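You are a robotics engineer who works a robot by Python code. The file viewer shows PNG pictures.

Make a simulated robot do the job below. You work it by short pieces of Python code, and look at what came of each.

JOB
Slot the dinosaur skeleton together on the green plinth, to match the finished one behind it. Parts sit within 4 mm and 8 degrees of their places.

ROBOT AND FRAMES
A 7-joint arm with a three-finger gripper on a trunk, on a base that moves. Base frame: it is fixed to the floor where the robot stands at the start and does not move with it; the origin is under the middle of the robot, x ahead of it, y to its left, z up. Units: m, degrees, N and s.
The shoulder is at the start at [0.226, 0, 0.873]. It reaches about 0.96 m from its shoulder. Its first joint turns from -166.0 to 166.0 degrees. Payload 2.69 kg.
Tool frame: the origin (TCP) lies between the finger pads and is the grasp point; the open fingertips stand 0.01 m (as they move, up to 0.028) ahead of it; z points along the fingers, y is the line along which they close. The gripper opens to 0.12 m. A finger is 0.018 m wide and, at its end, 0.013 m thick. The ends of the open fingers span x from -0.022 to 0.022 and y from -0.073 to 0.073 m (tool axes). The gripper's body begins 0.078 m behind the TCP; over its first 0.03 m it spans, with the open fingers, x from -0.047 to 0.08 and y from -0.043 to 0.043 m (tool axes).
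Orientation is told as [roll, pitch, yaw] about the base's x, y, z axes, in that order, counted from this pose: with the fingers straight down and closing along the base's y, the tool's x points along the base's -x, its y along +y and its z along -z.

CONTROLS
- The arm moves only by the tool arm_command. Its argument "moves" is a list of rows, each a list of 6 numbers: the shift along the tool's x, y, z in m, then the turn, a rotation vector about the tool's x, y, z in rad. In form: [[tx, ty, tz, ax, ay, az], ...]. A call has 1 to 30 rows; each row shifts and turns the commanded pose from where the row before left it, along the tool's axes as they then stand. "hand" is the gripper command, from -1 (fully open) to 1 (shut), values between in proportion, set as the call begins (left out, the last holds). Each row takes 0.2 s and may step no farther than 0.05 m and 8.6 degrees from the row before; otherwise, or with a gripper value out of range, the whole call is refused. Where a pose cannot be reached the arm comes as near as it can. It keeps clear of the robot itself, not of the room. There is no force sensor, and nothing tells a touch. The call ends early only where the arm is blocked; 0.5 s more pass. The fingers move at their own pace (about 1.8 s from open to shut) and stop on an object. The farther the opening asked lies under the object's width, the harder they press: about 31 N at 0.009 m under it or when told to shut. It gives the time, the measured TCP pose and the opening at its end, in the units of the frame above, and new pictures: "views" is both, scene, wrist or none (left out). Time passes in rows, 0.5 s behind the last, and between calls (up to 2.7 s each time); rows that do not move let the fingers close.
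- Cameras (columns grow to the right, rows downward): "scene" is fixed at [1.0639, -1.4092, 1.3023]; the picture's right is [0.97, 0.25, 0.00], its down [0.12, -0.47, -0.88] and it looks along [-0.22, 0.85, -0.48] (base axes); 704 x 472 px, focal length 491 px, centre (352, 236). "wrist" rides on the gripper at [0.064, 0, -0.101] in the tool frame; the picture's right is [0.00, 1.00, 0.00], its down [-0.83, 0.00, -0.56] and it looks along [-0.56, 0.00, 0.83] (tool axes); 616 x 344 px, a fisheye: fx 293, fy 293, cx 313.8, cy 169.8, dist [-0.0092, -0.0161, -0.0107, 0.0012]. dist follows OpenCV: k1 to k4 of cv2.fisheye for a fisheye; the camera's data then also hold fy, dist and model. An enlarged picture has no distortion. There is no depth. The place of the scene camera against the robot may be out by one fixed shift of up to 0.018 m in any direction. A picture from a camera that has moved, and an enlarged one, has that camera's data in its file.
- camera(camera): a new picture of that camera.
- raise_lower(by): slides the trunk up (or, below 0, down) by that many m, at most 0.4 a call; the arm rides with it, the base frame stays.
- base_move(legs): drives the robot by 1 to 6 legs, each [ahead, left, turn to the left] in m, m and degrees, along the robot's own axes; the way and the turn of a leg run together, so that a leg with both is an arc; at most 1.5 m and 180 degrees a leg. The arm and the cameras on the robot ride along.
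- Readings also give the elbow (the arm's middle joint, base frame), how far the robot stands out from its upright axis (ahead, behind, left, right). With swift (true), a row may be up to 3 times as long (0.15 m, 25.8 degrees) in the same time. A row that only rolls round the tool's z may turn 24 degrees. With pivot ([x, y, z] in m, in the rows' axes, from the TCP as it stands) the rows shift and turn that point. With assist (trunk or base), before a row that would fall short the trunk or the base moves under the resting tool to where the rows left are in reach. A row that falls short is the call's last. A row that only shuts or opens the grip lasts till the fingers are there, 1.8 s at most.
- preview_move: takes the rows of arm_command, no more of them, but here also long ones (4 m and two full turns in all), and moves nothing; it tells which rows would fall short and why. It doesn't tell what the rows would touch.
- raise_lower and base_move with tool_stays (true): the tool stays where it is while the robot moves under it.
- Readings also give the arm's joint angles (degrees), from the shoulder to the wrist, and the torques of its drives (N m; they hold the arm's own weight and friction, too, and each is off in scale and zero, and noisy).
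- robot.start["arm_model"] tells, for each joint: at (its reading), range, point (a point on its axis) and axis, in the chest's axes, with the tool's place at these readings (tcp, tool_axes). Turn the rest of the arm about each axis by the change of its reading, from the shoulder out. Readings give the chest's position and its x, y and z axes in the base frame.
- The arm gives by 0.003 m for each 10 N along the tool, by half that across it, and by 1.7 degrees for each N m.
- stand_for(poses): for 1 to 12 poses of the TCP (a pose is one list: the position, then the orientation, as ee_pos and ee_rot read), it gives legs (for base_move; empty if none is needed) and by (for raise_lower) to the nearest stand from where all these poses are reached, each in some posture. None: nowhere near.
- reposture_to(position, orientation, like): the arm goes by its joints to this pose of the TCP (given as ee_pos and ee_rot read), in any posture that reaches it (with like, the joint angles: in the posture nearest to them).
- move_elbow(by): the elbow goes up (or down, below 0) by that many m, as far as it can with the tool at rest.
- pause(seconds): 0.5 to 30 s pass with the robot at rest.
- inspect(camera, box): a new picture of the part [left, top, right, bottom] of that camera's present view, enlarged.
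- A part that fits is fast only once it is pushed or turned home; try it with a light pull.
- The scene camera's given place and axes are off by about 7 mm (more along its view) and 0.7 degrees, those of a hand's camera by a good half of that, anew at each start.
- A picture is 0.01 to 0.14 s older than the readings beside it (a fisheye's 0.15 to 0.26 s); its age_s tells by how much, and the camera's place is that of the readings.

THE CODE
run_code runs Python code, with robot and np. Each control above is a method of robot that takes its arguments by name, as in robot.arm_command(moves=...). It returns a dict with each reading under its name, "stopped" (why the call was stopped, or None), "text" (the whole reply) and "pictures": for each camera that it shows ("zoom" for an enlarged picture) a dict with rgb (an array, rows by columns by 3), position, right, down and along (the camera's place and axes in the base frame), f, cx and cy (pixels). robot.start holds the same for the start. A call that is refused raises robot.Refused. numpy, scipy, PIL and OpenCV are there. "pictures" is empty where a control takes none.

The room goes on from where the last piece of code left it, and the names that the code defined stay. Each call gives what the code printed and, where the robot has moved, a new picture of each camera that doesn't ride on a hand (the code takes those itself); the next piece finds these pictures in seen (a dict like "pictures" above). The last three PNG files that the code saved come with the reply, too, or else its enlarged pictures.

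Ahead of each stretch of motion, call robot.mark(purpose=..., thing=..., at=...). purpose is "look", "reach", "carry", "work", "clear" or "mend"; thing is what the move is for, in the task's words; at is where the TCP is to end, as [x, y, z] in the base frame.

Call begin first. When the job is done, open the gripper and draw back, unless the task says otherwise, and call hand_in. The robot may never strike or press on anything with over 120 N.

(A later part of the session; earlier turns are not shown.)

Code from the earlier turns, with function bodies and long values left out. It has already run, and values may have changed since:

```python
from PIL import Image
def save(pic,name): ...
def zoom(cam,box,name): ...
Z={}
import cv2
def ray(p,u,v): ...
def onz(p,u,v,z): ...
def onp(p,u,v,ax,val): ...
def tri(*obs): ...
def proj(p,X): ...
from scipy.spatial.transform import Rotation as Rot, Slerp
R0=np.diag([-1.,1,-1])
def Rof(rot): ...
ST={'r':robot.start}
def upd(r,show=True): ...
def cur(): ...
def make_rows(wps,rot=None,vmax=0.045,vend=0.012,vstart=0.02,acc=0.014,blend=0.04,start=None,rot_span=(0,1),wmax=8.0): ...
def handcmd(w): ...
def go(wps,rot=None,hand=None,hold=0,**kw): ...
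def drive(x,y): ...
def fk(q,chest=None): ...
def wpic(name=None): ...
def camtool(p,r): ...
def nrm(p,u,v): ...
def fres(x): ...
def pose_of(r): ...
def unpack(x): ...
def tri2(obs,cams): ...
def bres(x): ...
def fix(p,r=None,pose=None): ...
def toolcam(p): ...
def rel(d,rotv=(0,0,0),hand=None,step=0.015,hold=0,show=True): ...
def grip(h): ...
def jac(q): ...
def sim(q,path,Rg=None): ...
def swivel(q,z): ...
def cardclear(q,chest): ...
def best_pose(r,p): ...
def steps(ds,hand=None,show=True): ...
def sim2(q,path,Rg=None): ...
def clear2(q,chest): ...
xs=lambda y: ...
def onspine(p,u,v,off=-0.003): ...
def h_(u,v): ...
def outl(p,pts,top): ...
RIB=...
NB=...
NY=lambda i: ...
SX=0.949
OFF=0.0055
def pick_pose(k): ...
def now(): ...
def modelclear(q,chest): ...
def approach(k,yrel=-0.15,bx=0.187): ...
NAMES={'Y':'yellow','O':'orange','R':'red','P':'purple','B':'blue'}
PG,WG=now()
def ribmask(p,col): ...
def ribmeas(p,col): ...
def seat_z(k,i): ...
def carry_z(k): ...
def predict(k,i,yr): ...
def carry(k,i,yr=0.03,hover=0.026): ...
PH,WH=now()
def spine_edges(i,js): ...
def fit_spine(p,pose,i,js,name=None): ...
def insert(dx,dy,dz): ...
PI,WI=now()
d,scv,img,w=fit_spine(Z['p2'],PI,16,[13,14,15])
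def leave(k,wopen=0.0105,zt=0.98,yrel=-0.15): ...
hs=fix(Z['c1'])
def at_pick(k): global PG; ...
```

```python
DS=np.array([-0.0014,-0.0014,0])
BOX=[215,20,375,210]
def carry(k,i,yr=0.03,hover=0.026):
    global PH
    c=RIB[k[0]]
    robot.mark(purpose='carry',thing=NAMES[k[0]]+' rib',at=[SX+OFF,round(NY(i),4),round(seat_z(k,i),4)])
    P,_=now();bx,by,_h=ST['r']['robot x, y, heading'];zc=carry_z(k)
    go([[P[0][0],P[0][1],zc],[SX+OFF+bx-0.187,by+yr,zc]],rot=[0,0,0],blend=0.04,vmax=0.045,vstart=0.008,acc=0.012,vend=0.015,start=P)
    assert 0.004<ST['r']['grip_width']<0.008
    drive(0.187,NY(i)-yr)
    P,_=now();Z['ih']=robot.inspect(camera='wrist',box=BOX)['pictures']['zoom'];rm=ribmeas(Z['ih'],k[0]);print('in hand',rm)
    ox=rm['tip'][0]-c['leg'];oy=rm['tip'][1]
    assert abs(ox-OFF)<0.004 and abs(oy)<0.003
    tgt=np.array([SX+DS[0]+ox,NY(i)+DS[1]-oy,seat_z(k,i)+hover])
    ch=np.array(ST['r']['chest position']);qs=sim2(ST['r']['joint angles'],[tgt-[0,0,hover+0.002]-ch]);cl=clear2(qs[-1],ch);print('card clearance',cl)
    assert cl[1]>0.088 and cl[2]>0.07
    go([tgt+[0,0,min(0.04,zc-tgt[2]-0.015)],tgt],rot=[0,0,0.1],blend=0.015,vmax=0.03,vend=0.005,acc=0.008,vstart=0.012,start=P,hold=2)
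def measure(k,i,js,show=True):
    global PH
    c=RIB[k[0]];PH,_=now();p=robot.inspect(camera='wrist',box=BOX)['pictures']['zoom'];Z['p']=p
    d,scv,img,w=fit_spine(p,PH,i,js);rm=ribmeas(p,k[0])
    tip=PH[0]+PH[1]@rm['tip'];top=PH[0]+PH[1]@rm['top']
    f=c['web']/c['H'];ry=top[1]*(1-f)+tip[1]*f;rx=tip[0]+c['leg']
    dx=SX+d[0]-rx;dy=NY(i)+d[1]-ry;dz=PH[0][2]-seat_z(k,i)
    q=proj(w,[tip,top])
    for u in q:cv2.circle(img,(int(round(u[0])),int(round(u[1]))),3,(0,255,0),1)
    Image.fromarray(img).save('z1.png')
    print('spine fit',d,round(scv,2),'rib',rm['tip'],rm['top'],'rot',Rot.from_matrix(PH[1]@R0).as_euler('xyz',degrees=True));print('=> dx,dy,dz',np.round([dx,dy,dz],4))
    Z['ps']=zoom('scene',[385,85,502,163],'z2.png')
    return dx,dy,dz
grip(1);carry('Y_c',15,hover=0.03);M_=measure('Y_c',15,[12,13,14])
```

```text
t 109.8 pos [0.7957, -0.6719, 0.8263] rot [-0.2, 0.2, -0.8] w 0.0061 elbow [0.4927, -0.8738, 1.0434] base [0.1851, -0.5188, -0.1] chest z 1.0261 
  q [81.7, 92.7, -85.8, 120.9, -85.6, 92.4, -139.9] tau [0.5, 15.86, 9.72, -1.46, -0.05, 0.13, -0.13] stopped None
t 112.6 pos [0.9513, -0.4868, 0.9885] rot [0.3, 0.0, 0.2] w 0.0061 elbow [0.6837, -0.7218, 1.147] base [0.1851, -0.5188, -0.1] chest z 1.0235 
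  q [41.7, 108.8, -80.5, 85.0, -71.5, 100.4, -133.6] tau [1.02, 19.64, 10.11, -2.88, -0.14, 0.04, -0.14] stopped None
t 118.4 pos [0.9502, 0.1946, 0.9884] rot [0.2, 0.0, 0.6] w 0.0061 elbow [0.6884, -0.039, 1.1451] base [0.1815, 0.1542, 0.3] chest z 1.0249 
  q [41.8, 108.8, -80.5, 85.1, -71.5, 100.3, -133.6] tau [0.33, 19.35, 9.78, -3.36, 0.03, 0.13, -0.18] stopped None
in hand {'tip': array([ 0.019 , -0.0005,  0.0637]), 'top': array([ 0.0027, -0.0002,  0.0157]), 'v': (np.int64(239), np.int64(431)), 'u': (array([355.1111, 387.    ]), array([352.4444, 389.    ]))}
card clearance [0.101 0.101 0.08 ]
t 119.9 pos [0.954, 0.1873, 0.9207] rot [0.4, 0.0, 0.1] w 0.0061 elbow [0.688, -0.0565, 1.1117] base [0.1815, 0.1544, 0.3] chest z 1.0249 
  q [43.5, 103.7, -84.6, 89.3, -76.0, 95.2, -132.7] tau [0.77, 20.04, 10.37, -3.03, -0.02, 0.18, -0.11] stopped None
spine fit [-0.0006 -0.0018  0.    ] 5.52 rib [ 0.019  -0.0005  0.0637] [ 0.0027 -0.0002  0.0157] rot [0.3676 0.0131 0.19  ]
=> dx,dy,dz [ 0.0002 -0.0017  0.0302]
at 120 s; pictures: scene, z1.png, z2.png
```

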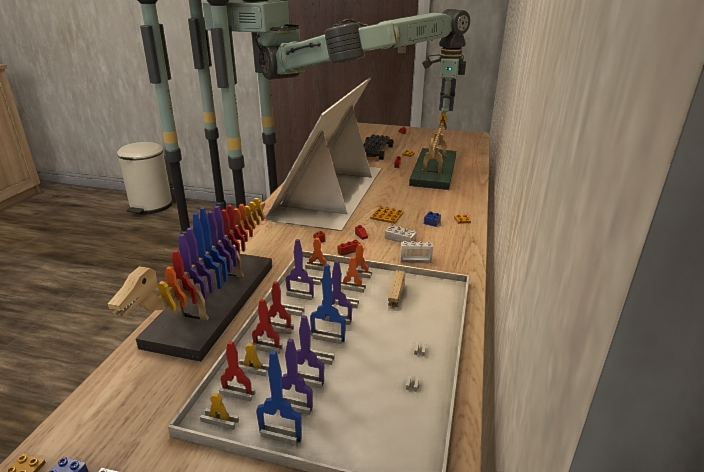

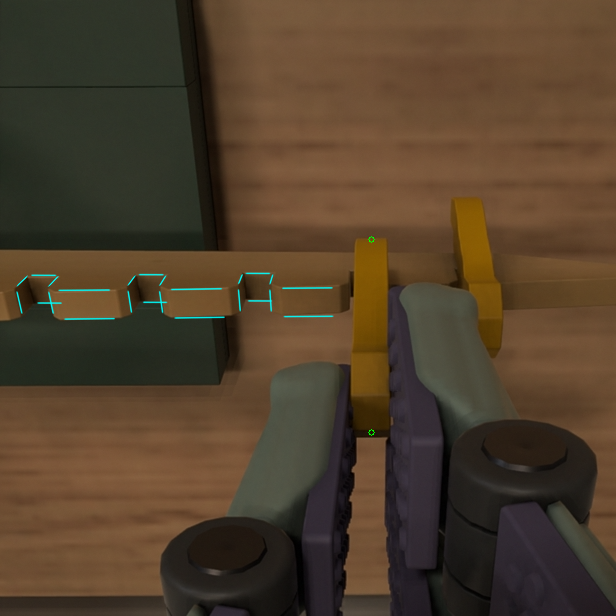

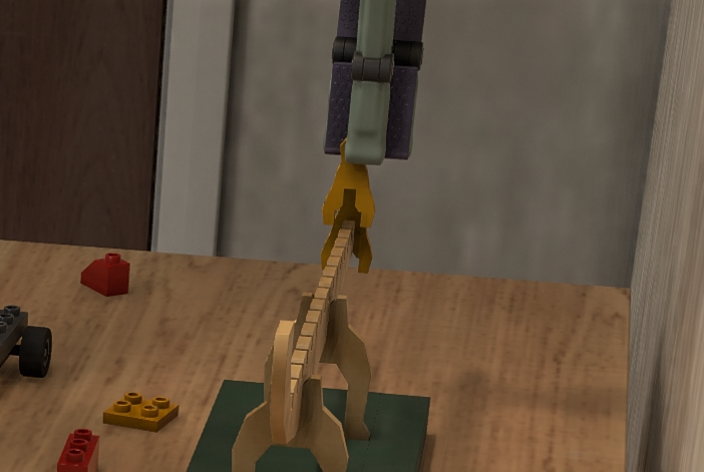

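```python
def after(k):
    P,_=now();Z['q']=zoom('wrist',BOX,'z1.png');Z['qs']=zoom('scene',[385,85,502,163],'z2.png');print(P[0],ribmeas(Z['q'],k[0]))
insert(M_[0],M_[1],M_[2]-0.0005);after('Y')
```

```text
t 122.0 pos [0.954, 0.1851, 0.8916] rot [0.4, 0.0, 0.1] w 0.0061 elbow [0.6886, -0.0612, 1.0998] base [0.1815, 0.1544, 0.3] chest z 1.0249 
  q [44.0, 101.6, -86.6, 90.8, -78.1, 93.0, -132.3] tau [0.89, 19.72, 10.46, -2.58, -0.12, 0.05, -0.21] stopped None
[0.9539 0.1854 0.8913] {'tip': array([ 0.019 , -0.0006,  0.0637]), 'top': array([ 0.0025, -0.0002,  0.0157]), 'v': (np.int64(239), np.int64(432)), 'u': (array([355.    , 386.3333]), array([352., 389.]))}
at 122 s; pictures: scene, z1.png, z2.png
```

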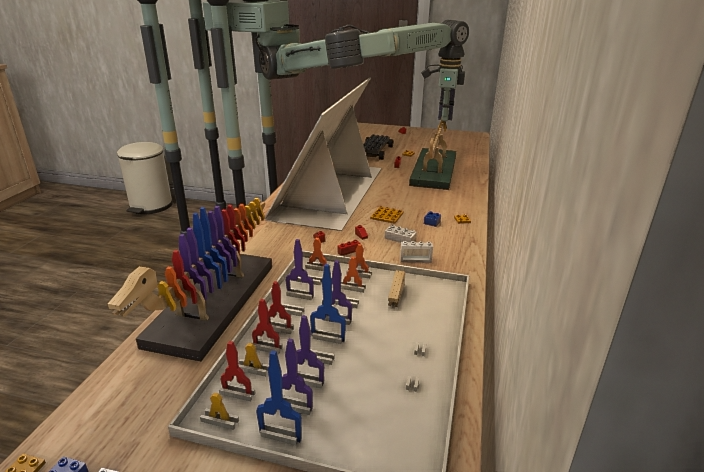

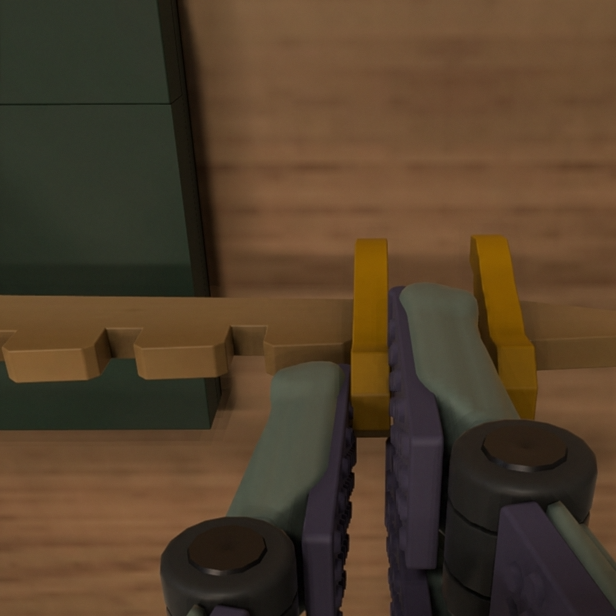

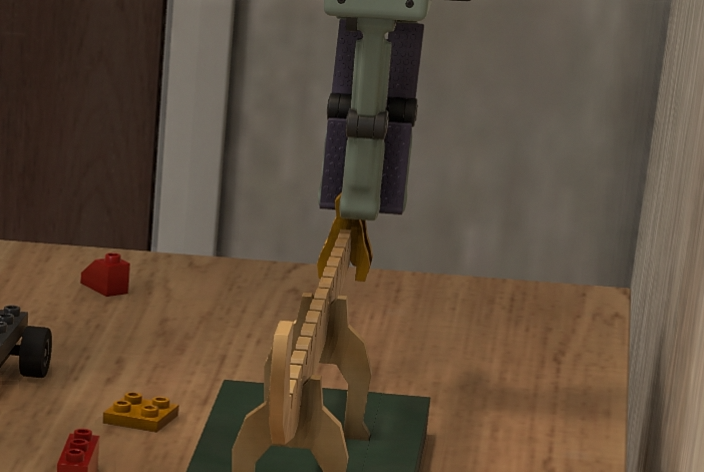

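```python
leave('Y_c',wopen=0.0100)
Z['c1']=zoom('scene',[385,85,502,163],'z2.png')
approach('Y_b');rm=at_pick('Y_b')
```

```text
t 124.5 pos [0.9193, 0.0046, 0.9801] rot [-0.2, 0.1, -0.7] w 0.0101 elbow [0.5959, -0.1366, 1.1281] base [0.1815, 0.1544, 0.3] chest z 1.0249 
  q [63.1, 105.6, -77.6, 88.1, -74.6, 102.6, -150.5] tau [0.08, 19.91, 9.69, -2.26, -0.16, 0.15, -0.11] stopped None
t 132.0 pos [0.9229, -0.9161, 0.9815] rot [-0.4, 0.0, -1.1] w 0.0101 elbow [0.6012, -1.0547, 1.1294] base [0.1912, -0.7668, -0.2] chest z 1.025 
  q [63.0, 105.7, -77.7, 88.1, -74.6, 102.6, -150.4] tau [0.41, 19.56, 9.86, -2.52, -0.09, 0.12, -0.1] stopped None
model clearance [0.217 0.139] [  83.2444   93.8164  -86.0561  121.7088  -84.8819   91.6258 -140.1989]
t 134.5 pos [0.7927, -0.9179, 0.8266] rot [0.1, 0.0, -0.6] w 0.0228 elbow [0.4889, -1.1156, 1.0488] base [0.1912, -0.7669, -0.2] chest z 1.0249 
  q [83.5, 93.1, -85.7, 121.6, -85.1, 92.1, -141.0] tau [0.67, 15.16, 9.73, -1.24, -0.09, 0.06, -0.19] stopped None
[ 0.0006 -0.0011 -0.0011] {'tip': array([0.0183, 0.0003, 0.0637]), 'top': array([0.0029, 0.0007, 0.0157]), 'v': (np.int64(173), np.int64(389)), 'u': (array([286., 325.]), array([286., 327.]))}
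at 135 s; pictures: scene, z2.png, z1.png
```

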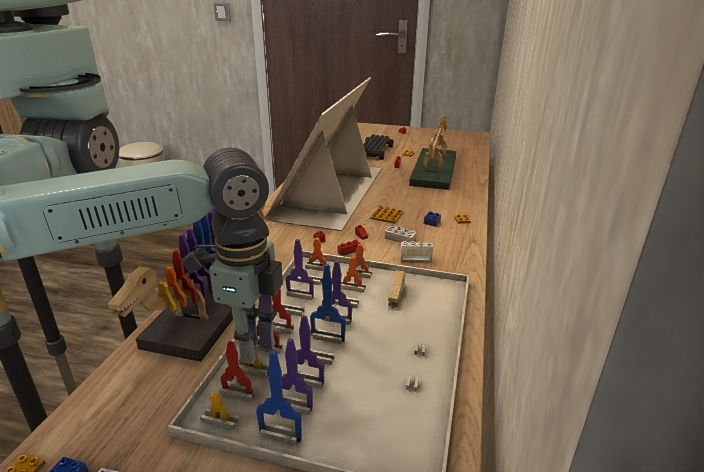

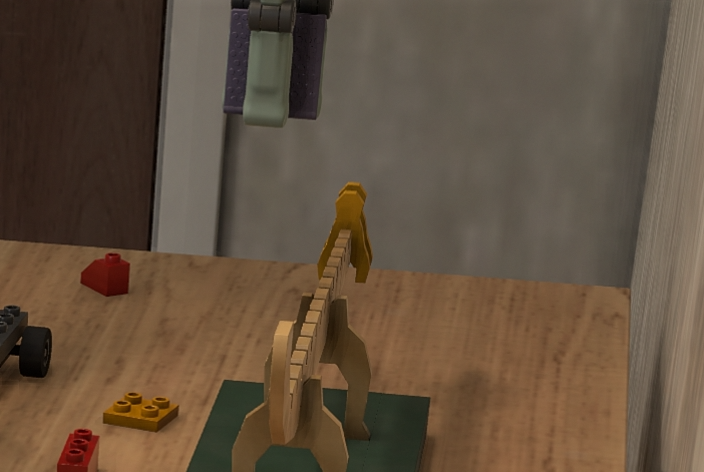

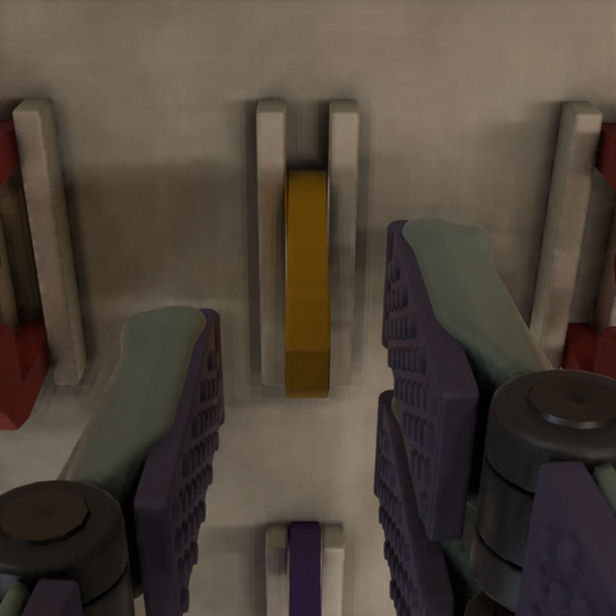

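```python
def take(k,rm):
    c=RIB[k[0]];ey=rm['tip'][1]+0.0003;ex=-(rm['tip'][0]-c['leg']-OFF)
    assert abs(ey)<0.004 and abs(ex)<0.004,(ex,ey)
    if abs(ey)>0.001 or abs(ex)>0.0018: steps([[ex,ey,0],[0,0,0]],hand=1)
    else: grip(1)
    assert 0.004<ST['r']['grip_width']<0.008
take('Y_b',rm);carry('Y_b',14,hover=0.028);M_=measure('Y_b',14,[11,12,13])
```

```text
t 135.5 pos [0.7927, -0.9176, 0.8265] rot [0.2, 0.0, -0.6] w 0.0059 elbow [0.4882, -1.1146, 1.0469] base [0.1912, -0.7669, -0.2] chest z 1.0249 
  q [83.5, 93.0, -85.7, 121.7, -85.0, 92.0, -141.0] tau [0.94, 15.34, 9.96, -1.82, -0.21, 0.25, -0.19] stopped None
t 138.4 pos [0.9592, -0.7362, 0.9874] rot [0.1, 0.1, 0.0] w 0.0059 elbow [0.6868, -0.9629, 1.1453] base [0.1912, -0.7669, -0.2] chest z 1.0274 
  q [42.1, 108.7, -81.2, 84.2, -71.8, 100.2, -134.7] tau [0.66, 19.26, 9.99, -2.88, -0.09, 0.06, -0.08] stopped None
t 145.7 pos [0.9508, 0.1734, 0.9871] rot [0.1, 0.1, -0.1] w 0.0059 elbow [0.6798, -0.0528, 1.145] base [0.1748, 0.1473, -0.0] chest z 1.0268 
  q [42.2, 108.7, -81.1, 84.3, -71.8, 100.2, -134.6] tau [1.02, 19.67, 9.8, -2.88, -0.12, 0.02, -0.11] stopped None
in hand {'tip': array([ 0.0184, -0.0004,  0.0637]), 'top': array([ 0.0088, -0.0006,  0.0157]), 'v': (np.int64(242), np.int64(396)), 'u': (array([356., 387.]), array([349.1111, 386.1111]))}
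card clearance [0.107 0.107 0.081]
t 147.1 pos [0.954, 0.1652, 0.9184] rot [0.1, 0.1, -0.1] w 0.0059 elbow [0.6802, -0.0694, 1.1143] base [0.1749, 0.1472, -0.0] chest z 1.0268 
  q [44.0, 103.6, -85.1, 88.5, -76.3, 95.1, -134.2] tau [0.15, 20.28, 10.2, -2.41, -0.09, 0.1, -0.09] stopped None
spine fit [-0.001  -0.0006  0.    ] 5.9 rib [ 0.0184 -0.0005  0.0637] [ 0.0021 -0.0002  0.0157] rot [ 0.1227  0.0491 -0.0562]
=> dx,dy,dz [-0.0002 -0.0002  0.0273]
at 147 s; pictures: scene, z1.png, z2.png
```

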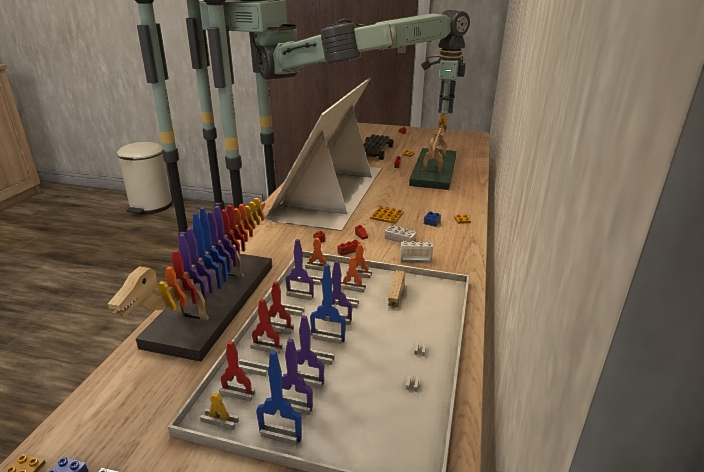

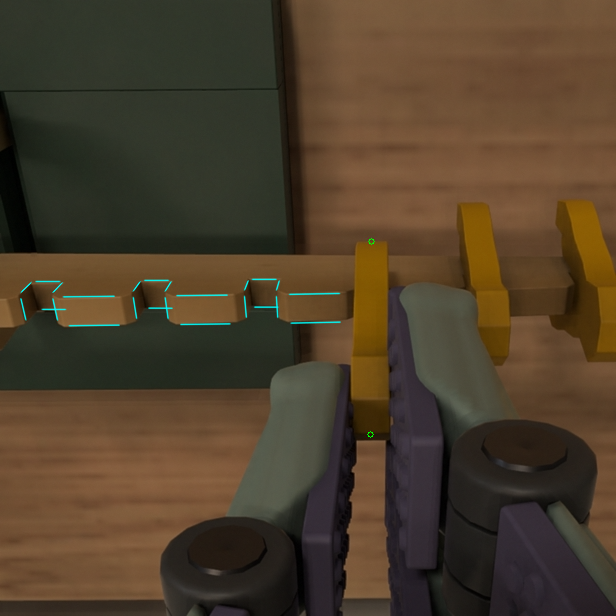

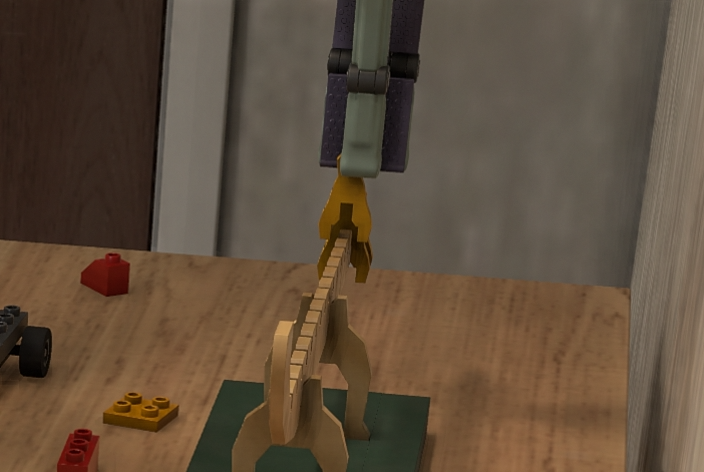

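```python
def neckshift(pa,pb):
    g=lambda p:cv2.cvtColor(np.asarray(p['rgb']).astype(np.uint8),cv2.COLOR_RGB2GRAY).astype(np.float32)
    A_,B_=g(pa),g(pb);T=A_[395:450,265:300];res=cv2.matchTemplate(B_[380:465,255:310],T,cv2.TM_CCOEFF_NORMED);_,mx,_,loc=cv2.minMaxLoc(res)
    return loc[0]-10,loc[1]-15,round(mx,2)
def seat(k,M,extra=0.0):
    r0=ribmeas(Z['p'],k[0]);tau0=ST['r']['joint torques'][1];z0=ST['r']['ee_pos'][2]
    assert abs(M[0])<0.004 and abs(M[1])<0.004
    r=insert(M[0],M[1],M[2]-0.0005+extra)
    Z['q']=zoom('wrist',BOX,'z3.png');Z['qs']=robot.inspect(camera='scene',box=[385,85,502,163])['pictures']['zoom']
    r1=ribmeas(Z['q'],k[0]);ns=neckshift(Z['ps'],Z['qs']);dtau=r['joint torques'][1]-tau0
    print('slip',r1['tip']-r0['tip'],'neck',ns,'dtau',round(dtau,2),'sank',round(z0-r['ee_pos'][2],4))
    assert np.abs(r1['tip']-r0['tip']).max()<0.0012 and abs(ns[1])<=2 and dtau>-3 and r['stopped'] is None
seat('Y_b',M_);leave('Y_b',wopen=0.0100)
Z['c1']=zoom('scene',[385,85,502,163],'z2.png')
approach('O_c');rm=at_pick('O_c')
```

```text
t 149.0 pos [0.9538, 0.1634, 0.8922] rot [0.1, 0.1, -0.1] w 0.0059 elbow [0.6804, -0.0734, 1.1019] base [0.1749, 0.1472, -0.0] chest z 1.0268 
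  q [44.4, 101.7, -86.9, 90.0, -78.1, 93.0, -133.6] tau [0.52, 20.15, 10.39, -2.38, -0.05, 0.14, -0.17] stopped None
slip [0. 0. 0.] neck (1, 0, 0.98) dtau -0.13 sank 0.0262
t 151.5 pos [0.9192, -0.0021, 0.9817] rot [0.3, 0.1, 0.0] w 0.0099 elbow [0.5989, -0.1378, 1.1287] base [0.1749, 0.1472, -0.0] chest z 1.0268 
  q [62.0, 105.6, -78.1, 87.0, -74.4, 102.2, -151.5] tau [0.41, 19.23, 9.81, -2.48, -0.09, 0.22, -0.11] stopped None
t 156.8 pos [0.933, -0.6249, 0.9806] rot [0.2, 0.1, 0.0] w 0.0099 elbow [0.6096, -0.7625, 1.1329] base [0.1884, -0.4766, 0.4] chest z 1.0264 
  q [61.9, 105.7, -78.2, 87.1, -74.4, 102.2, -151.4] tau [0.35, 20.01, 9.71, -2.62, -0.09, 0.18, -0.11] stopped None
model clearance [0.144 0.123] [  71.2133   95.7186  -86.5291  105.92    -83.3833   91.7937 -144.9342]
t 158.7 pos [0.8803, -0.625, 0.844] rot [0.0, -0.1, -0.6] w 0.0229 elbow [0.5659, -0.8004, 1.0637] base [0.1884, -0.4768, 0.4] chest z 1.0264 
  q [71.2, 95.6, -86.5, 105.9, -83.7, 91.8, -144.3] tau [1.08, 17.86, 10.87, -1.46, -0.1, 0.04, -0.17] stopped None
[ 0.0009 -0.0005  0.0001] {'tip': array([0.0224, 0.0009, 0.0817]), 'top': array([0.0044, 0.0011, 0.0137]), 'v': (np.int64(122), np.int64(386)), 'u': (array([290.1111, 328.    ]), array([289., 330.]))}
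at 159 s; pictures: scene, z3.png, z2.png, z1.png
```

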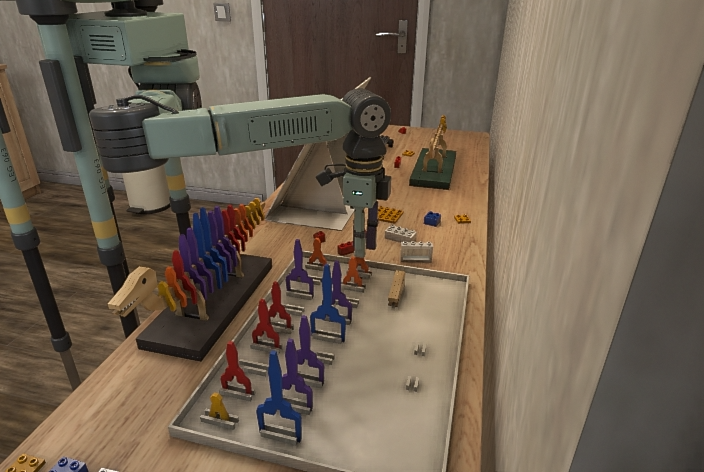

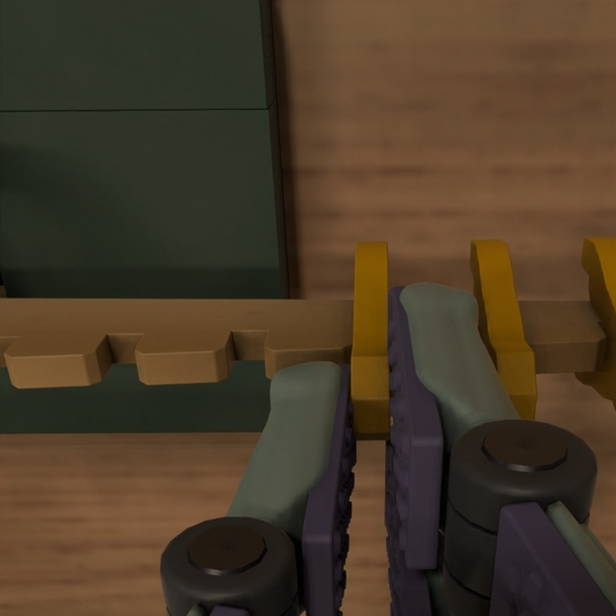

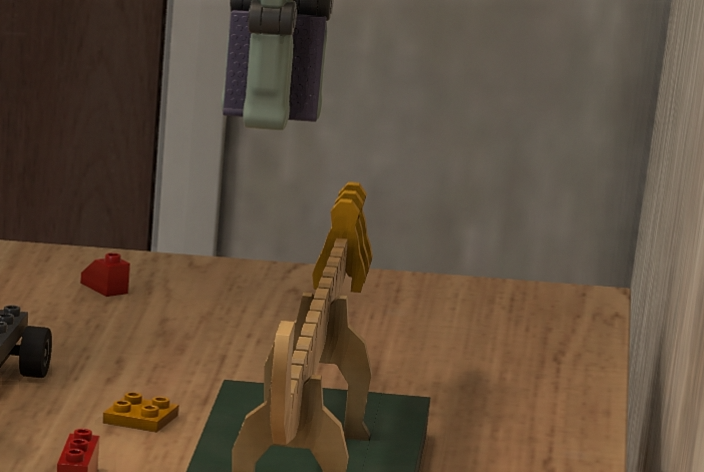

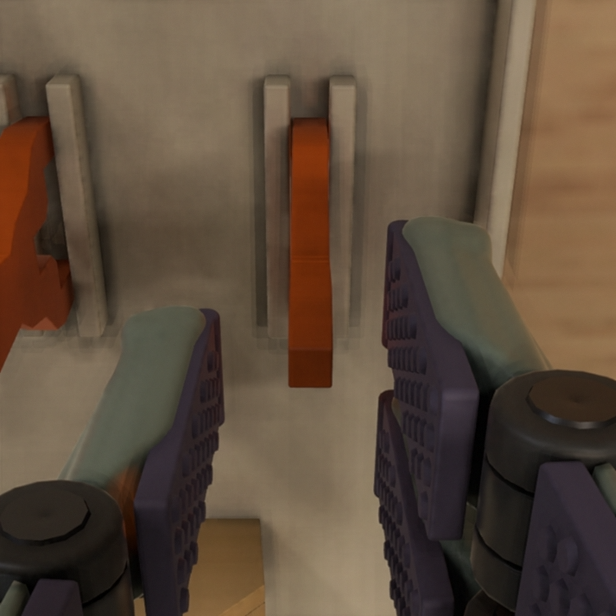

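```python
take('O_c',rm);carry('O_c',13,hover=0.026);M_=measure('O_c',13,[10,11,12])
```

```text
t 159.3 pos [0.8788, -0.6232, 0.8433] rot [0.0, -0.1, -0.6] w 0.006 elbow [0.5674, -0.8036, 1.0629] base [0.1884, -0.4768, 0.4] chest z 1.0264 
  q [71.2, 95.6, -86.4, 106.2, -83.7, 91.7, -144.1] tau [0.17, 18.13, 10.44, -1.95, 0.0, 0.18, -0.14] stopped None
t 162.0 pos [0.9564, -0.4461, 1.0059] rot [-0.1, 0.3, -0.1] w 0.006 elbow [0.6881, -0.6731, 1.1527] base [0.1884, -0.4768, 0.3] chest z 1.0264 
  q [42.0, 109.8, -79.5, 84.2, -70.9, 102.0, -133.8] tau [0.14, 18.86, 9.77, -3.03, -0.04, 0.03, -0.09] stopped None
t 167.1 pos [0.9589, 0.1392, 1.0048] rot [-0.1, 0.2, -0.4] w 0.006 elbow [0.6932, -0.0867, 1.1553] base [0.1946, 0.1176, -0.5] chest z 1.027 
  q [41.9, 109.8, -79.5, 84.1, -70.9, 102.0, -133.8] tau [0.5, 19.1, 10.03, -3.25, 0.0, 0.07, -0.2] stopped None
in hand {'tip': array([ 0.0211, -0.0006,  0.0817]), 'top': array([ 0.0074, -0.0004,  0.0137]), 'v': (np.int64(204), np.int64(410)), 'u': (array([356.4444, 385.5556]), array([350.3333, 387.6667]))}
card clearance [0.102 0.102 0.087]
t 168.7 pos [0.9538, 0.1424, 0.9273] rot [-0.2, 0.3, 0.1] w 0.006 elbow [0.6915, -0.1029, 1.1182] base [0.1946, 0.1178, -0.5] chest z 1.027 
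  q [43.8, 104.2, -83.8, 91.5, -75.6, 95.9, -131.2] tau [0.53, 19.44, 10.45, -2.8, 0.01, 0.16, -0.14] stopped None
spine fit [-0.0008 -0.0017  0.    ] 5.81 rib [ 0.0213 -0.0007  0.0817] [ 0.0014 -0.0001  0.0137] rot [-0.192   0.2045  0.1421]
=> dx,dy,dz [ 0.0001 -0.001   0.0254]
at 169 s; pictures: scene, z1.png, z2.png
```

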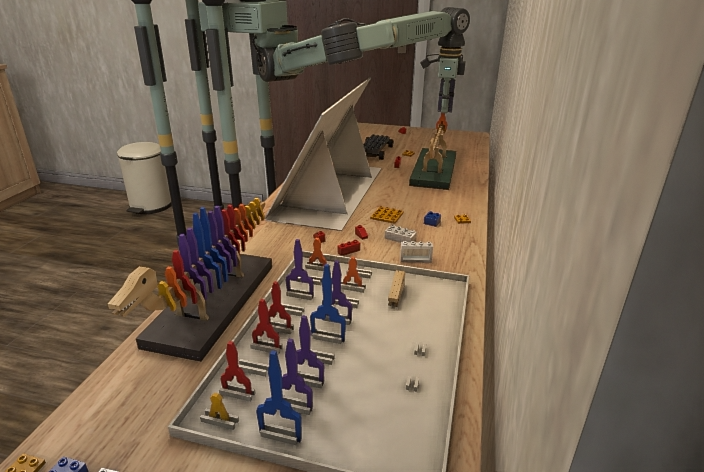

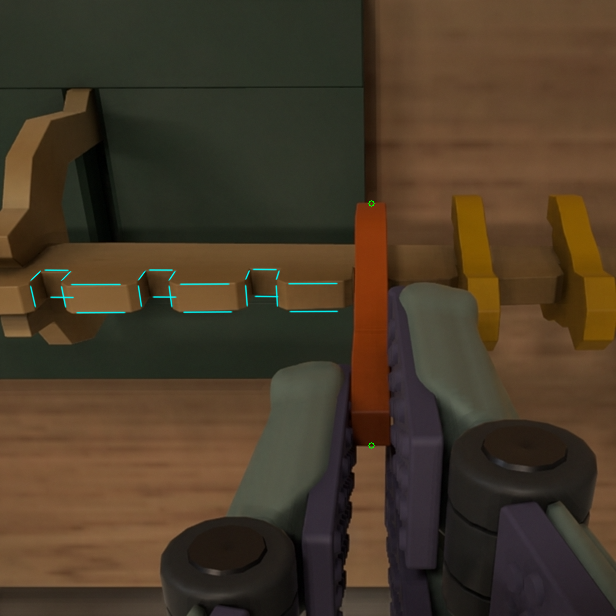

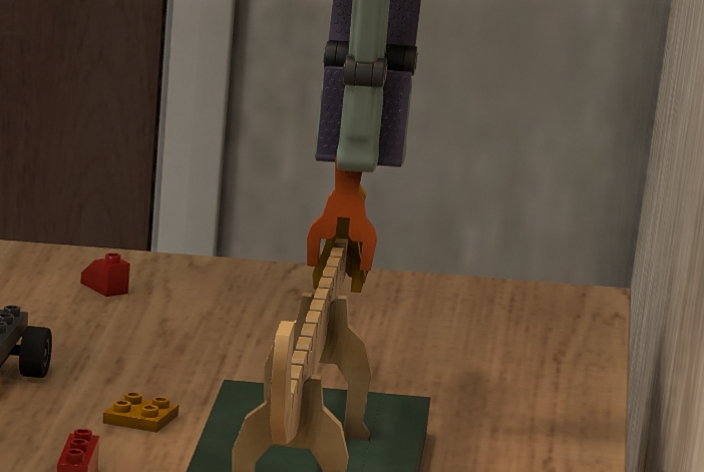

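```python
def big(p,box,name,f=4):
    im=Image.fromarray(np.asarray(p['rgb']).astype(np.uint8)).crop(box);im.resize((im.width*f,im.height*f),Image.BICUBIC).save(name)
big(Z['ps'],(280,160,400,300),'z1.png',5)
hs=fix(Z['ps']);M=ribmask(Z['ps'],'O');yy=PH[0][1]-0.0035
for v in (235,245,255,262):
    u=np.nonzero(M[v,290:390])[0]+290;a_,b_=onp(hs,u[0]-0.5,v,1,yy),onp(hs,u[-1]+0.5,v+0,1,yy+0.006);print(v,a_,b_,(a_[0]+b_[0])/2,(b_[0]-a_[0])/2)
for j in (13,12,10):print(j,proj(hs,[[0.9478-0.003,NY(j)-0.012,NB[j]+0.0093-0.0035],[0.9478+0.003,NY(j)-0.012,NB[j]+0.0093-0.0035]]))
```

```text
235 [0.932  0.1389 0.86  ] [0.9655 0.1449 0.8609] 0.9487500740400724 0.016797980854036054
245 [0.9319 0.1389 0.8547] [0.9661 0.1449 0.8557] 0.9489738770056162 0.017083280187782712
255 [0.9323 0.1389 0.8494] [0.9655 0.1449 0.8503] 0.948942626710789 0.016594337466076192
262 [0.9327 0.1389 0.8457] [0.9649 0.1449 0.8465] 0.9487657796087927 0.016096253684596717
13 [[330.5477 251.7857]
 [342.1454 252.6711]]
12 [[326.2341 261.927 ]
 [337.975  262.8326]]
10 [[317.2706 283.0002]
 [329.3088 283.9482]]
at 169 s; pictures: z1.png
```

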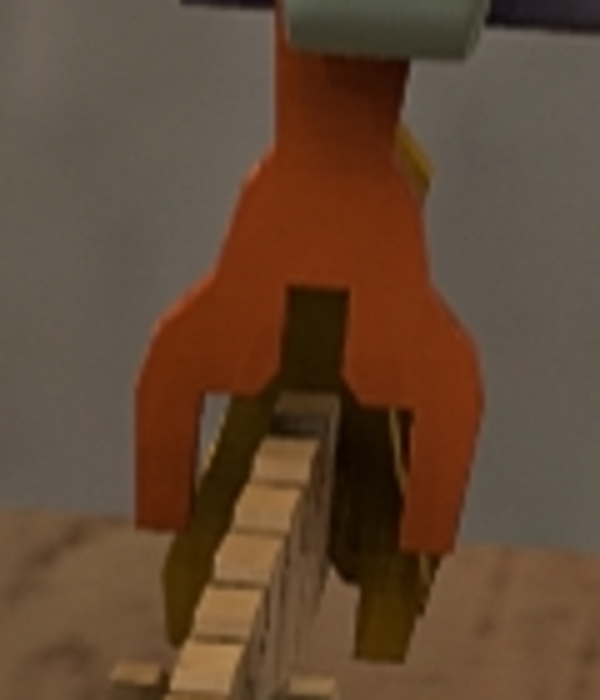

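```python
seat('O_c',(M_[0]-0.0003,M_[1],M_[2]));leave('O_c',wopen=0.0100)
Z['c1']=zoom('scene',[385,85,502,163],'z2.png')
approach('O_b');rm=at_pick('O_b')
```

```text
t 170.6 pos [0.9533, 0.1417, 0.9021] rot [-0.2, 0.3, 0.1] w 0.006 elbow [0.6948, -0.1066, 1.1052] base [0.1946, 0.1178, -0.5] chest z 1.027 
  q [44.2, 102.4, -85.5, 92.9, -77.3, 94.0, -130.8] tau [0.61, 19.41, 10.4, -2.47, -0.04, 0.12, -0.15] stopped None
slip [ 0.  0. -0.] neck (-1, 0, 0.92) dtau -0.03 sank 0.0252
t 173.0 pos [0.9194, -0.0327, 0.9797] rot [0.2, -0.1, -0.5] w 0.01 elbow [0.6018, -0.1804, 1.1285] base [0.1946, 0.1178, -0.5] chest z 1.027 
  q [63.8, 104.9, -76.7, 91.1, -74.3, 102.3, -149.0] tau [-0.2, 19.23, 9.89, -2.76, -0.12, 0.2, -0.13] stopped None
t 178.5 pos [0.9181, -0.6689, 0.9791] rot [0.0, 0.2, 0.2] w 0.01 elbow [0.6029, -0.8246, 1.1277] base [0.1894, -0.5295, 0.4] chest z 1.0275 
  q [63.7, 105.0, -76.8, 91.1, -74.4, 102.4, -149.0] tau [0.21, 19.42, 10.1, -2.94, -0.09, 0.12, -0.14] stopped None
model clearance [0.15  0.123] [  71.0661   94.9339  -86.0692  106.2871  -84.1837   92.3269 -144.3443]
t 180.3 pos [0.8802, -0.6719, 0.8443] rot [-0.1, -0.1, -0.8] w 0.0226 elbow [0.5674, -0.8544, 1.0595] base [0.1894, -0.5297, 0.3] chest z 1.0275 
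  q [71.2, 95.0, -86.0, 106.4, -84.3, 92.4, -143.4] tau [0.91, 17.51, 10.37, -1.37, -0.04, 0.06, -0.13] stopped None
[ 0.0004  0.0007 -0.0003] {'tip': array([0.0211, 0.0005, 0.0817]), 'top': array([0.0021, 0.0004, 0.0137]), 'v': (np.int64(129), np.int64(401)), 'u': (array([289., 325.]), array([284., 325.]))}
at 180 s; pictures: scene, z3.png, z2.png, z1.png
```

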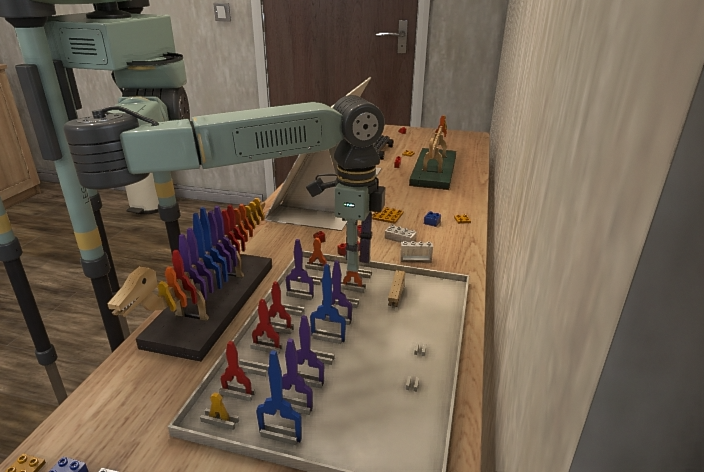

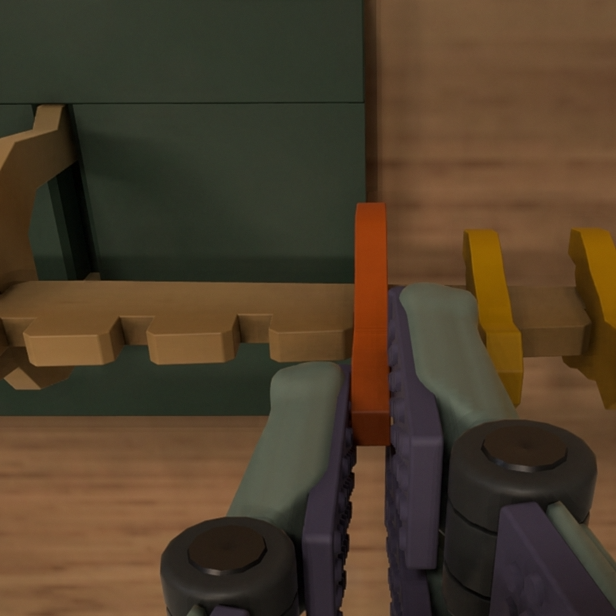

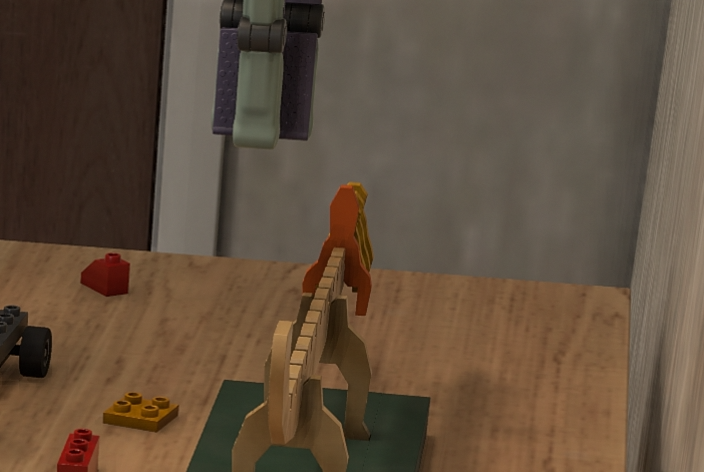

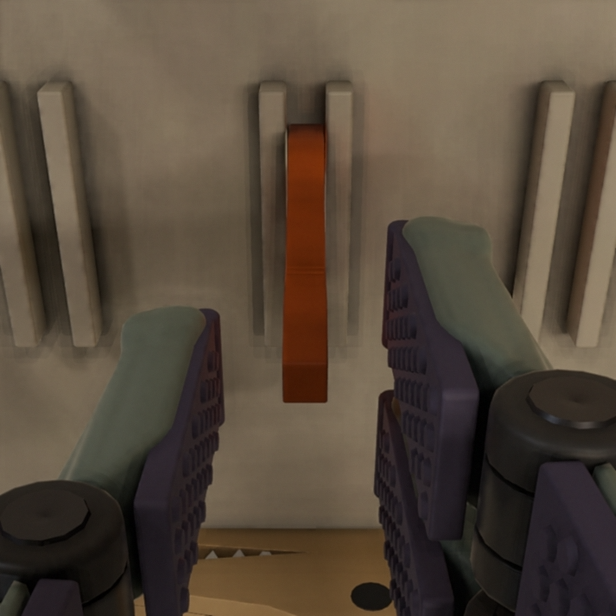

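```python
take('O_b',rm);carry('O_b',12,hover=0.026);M_=measure('O_b',12,[9,10,11])
```

```text
t 181.3 pos [0.8801, -0.6719, 0.8443] rot [-0.1, -0.1, -0.9] w 0.0061 elbow [0.5674, -0.8544, 1.0595] base [0.1894, -0.5297, 0.3] chest z 1.0275 
  q [71.2, 95.0, -86.0, 106.4, -84.3, 92.3, -143.4] tau [0.45, 17.55, 10.57, -1.8, -0.09, 0.14, -0.17] stopped None
t 183.9 pos [0.9592, -0.4997, 1.0036] rot [-0.1, 0.1, 0.1] w 0.0061 elbow [0.688, -0.728, 1.1532] base [0.1894, -0.5297, 0.3] chest z 1.0275 
  q [42.2, 109.2, -79.0, 84.0, -71.6, 102.4, -134.2] tau [1.06, 19.23, 10.1, -3.03, -0.13, 0.02, -0.1] stopped None
t 189.3 pos [0.9582, 0.1154, 1.004] rot [-0.1, 0.0, -0.3] w 0.0061 elbow [0.6881, -0.1096, 1.1504] base [0.1875, 0.0927, 0.5] chest z 1.0264 
  q [42.4, 109.2, -78.9, 84.1, -71.6, 102.4, -134.3] tau [0.75, 19.0, 9.96, -2.88, 0.04, 0.02, -0.17] stopped None
in hand {'tip': array([ 0.0219, -0.0007,  0.0817]), 'top': array([ 0.002 , -0.0001,  0.0137]), 'v': (np.int64(200), np.int64(441)), 'u': (array([356.2222, 385.    ]), array([353.3333, 388.    ]))}
card clearance [0.101 0.101 0.084]
t 190.9 pos [0.9519, 0.12, 0.9289] rot [-0.1, 0.0, -0.3] w 0.0061 elbow [0.6917, -0.126, 1.1155] base [0.1875, 0.093, 0.5] chest z 1.0264 
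  q [44.1, 103.7, -83.2, 91.2, -76.1, 96.3, -131.2] tau [0.51, 19.95, 10.31, -3.07, -0.01, 0.14, -0.2] stopped None
spine fit [-0.0002 -0.001   0.    ] 6.06 rib [ 0.0219 -0.0007  0.0817] [ 0.002  -0.0002  0.0137] rot [-0.0574 -0.0384 -0.1852]
=> dx,dy,dz [ 0.0026 -0.0012  0.0269]
at 191 s; pictures: scene, z1.png, z2.png
```

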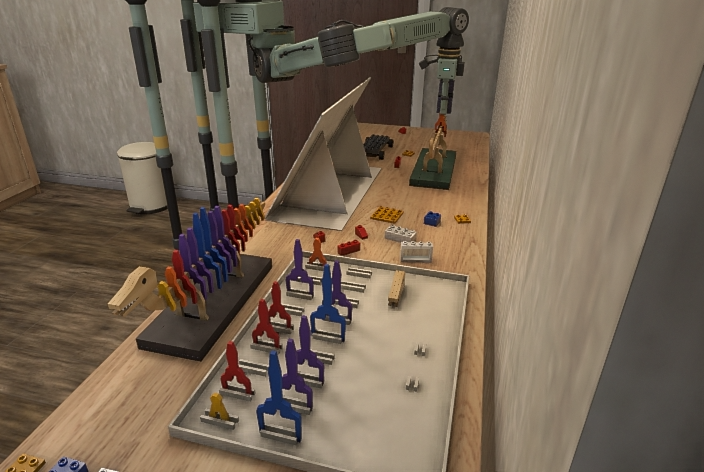

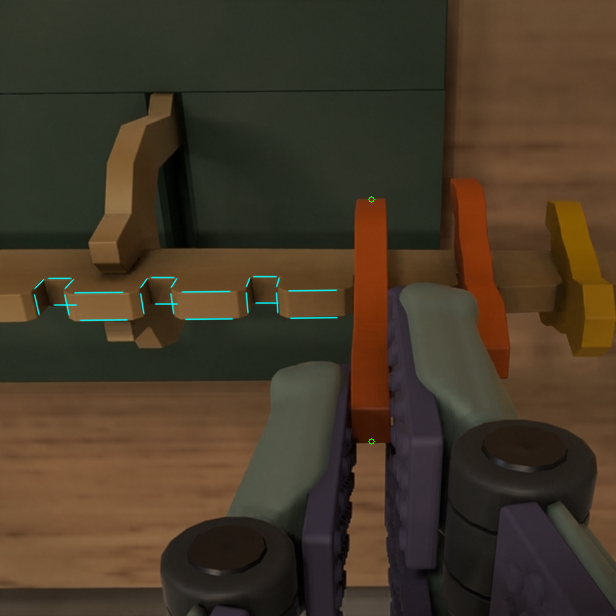

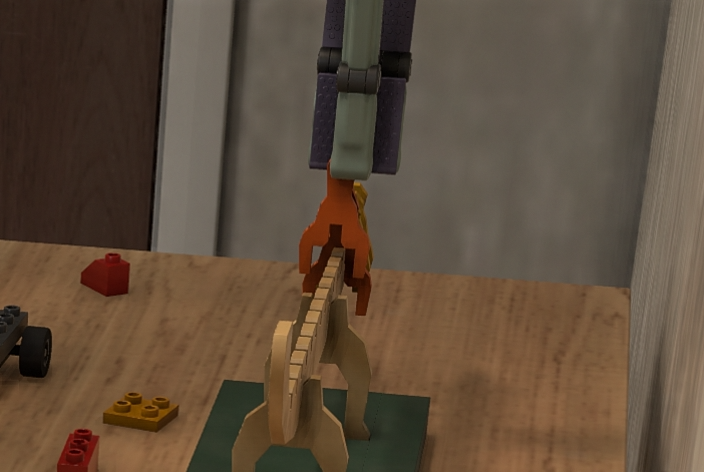

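```python
def seat(k,M,extra=0.0):
    r0=ribmeas(Z['p'],k[0]);tau0=ST['r']['joint torques'][1];z0=ST['r']['ee_pos'][2]
    assert abs(M[0])<0.004 and abs(M[1])<0.004
    r=insert(M[0],M[1],M[2]-0.0005+extra)
    Z['q']=robot.inspect(camera='wrist',box=BOX)['pictures']['zoom'];Z['qs']=robot.inspect(camera='scene',box=[385,85,502,163])['pictures']['zoom']
    r1=ribmeas(Z['q'],k[0]);ns=neckshift(Z['ps'],Z['qs']);dtau=r['joint torques'][1]-tau0
    print('slip',r1['tip']-r0['tip'],'neck',ns,'dtau',round(dtau,2),'sank',round(z0-r['ee_pos'][2],4))
    ok=np.abs(r1['tip']-r0['tip']).max()<0.0012 and abs(ns[1])<=2 and dtau>-3 and r['stopped'] is None
    if not ok: save(Z['q'],'z3.png');save(Z['qs'],'z2.png')
    assert ok
DS=np.array([-0.0007,-0.0016,0])
seat('O_b',(0.0022,M_[1],M_[2]));leave('O_b',wopen=0.0100)
Z['c1']=zoom('scene',[385,85,502,163],'z2.png')
approach('R_c');rm=at_pick('R_c')
```

```text
t 192.8 pos [0.9555, 0.1212, 0.9015] rot [0.0, 0.0, -0.3] w 0.0061 elbow [0.6938, -0.1271, 1.1018] base [0.1875, 0.093, 0.5] chest z 1.0264 
  q [44.2, 101.7, -85.1, 92.0, -78.0, 94.3, -131.0] tau [0.87, 19.87, 9.93, -2.64, -0.22, 0.26, -0.17] stopped None
slip [-0.     -0.0001  0.    ] neck (2, 11, 0.6) dtau -0.08 sank 0.0274
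Traceback (most recent call last):
  File "code74", line 13, in <module>
    seat('O_b',(0.0022,M_[1],M_[2]));leave('O_b',wopen=0.0100)
    ~~~~^^^^^^^^^^^^^^^^^^^^^^^^^^^^
  File "code74", line 11, in seat
    assert ok
           ^^
AssertionError
at 193 s; pictures: scene, z3.png, z2.png
```

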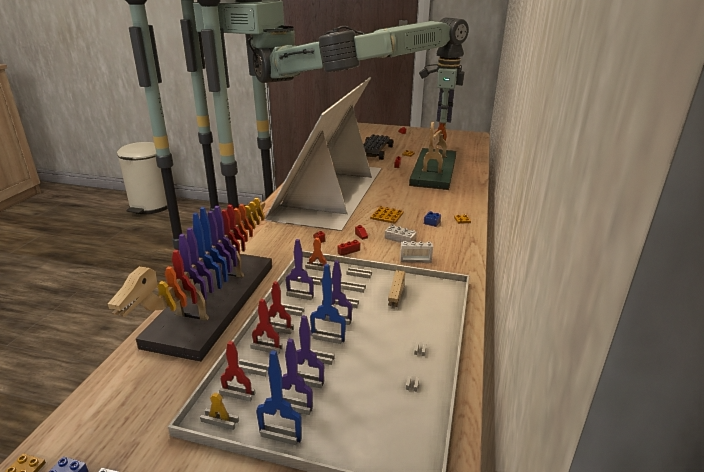

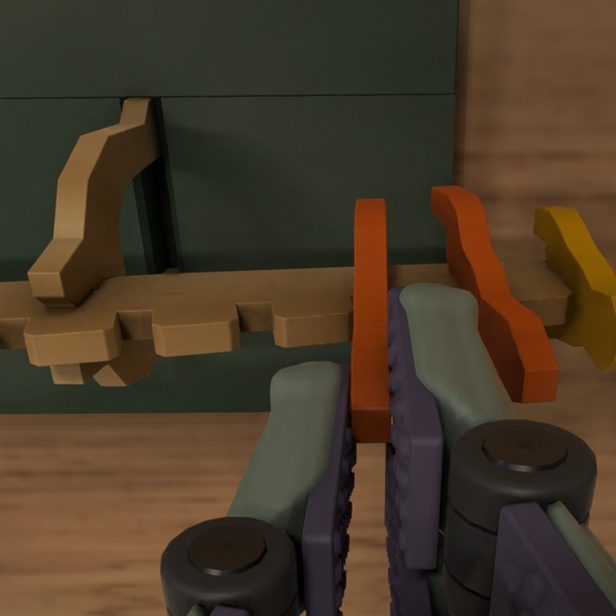

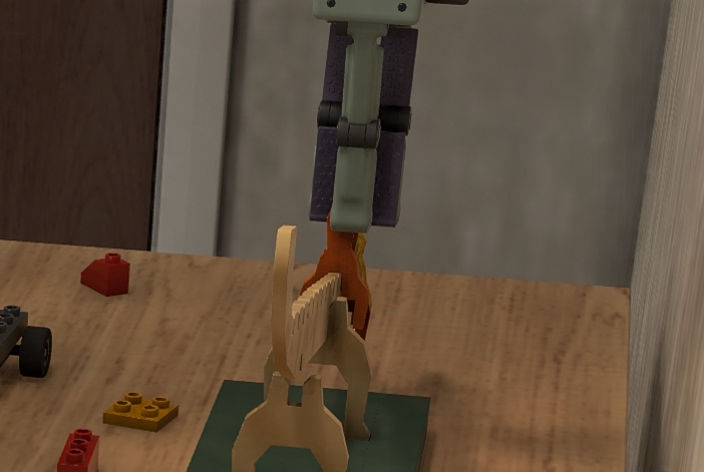

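```python
PM,WM=now();print(PM[0],Rot.from_matrix(PM[1]@R0).as_euler('xyz',degrees=True))
Image.fromarray(WM['rgb']).resize((1232,688),Image.LANCZOS).save('w.png')
Z['m_a']=zoom('wrist',[275,80,375,180],'z1.png')
Z['m_s']=zoom('scene',[410,110,470,170],'z2.png')
```

```text
[0.9555 0.1202 0.9017] [ 0.0387 -0.0733 -0.2134]
at 193 s; pictures: w.png, z1.png, z2.png
```

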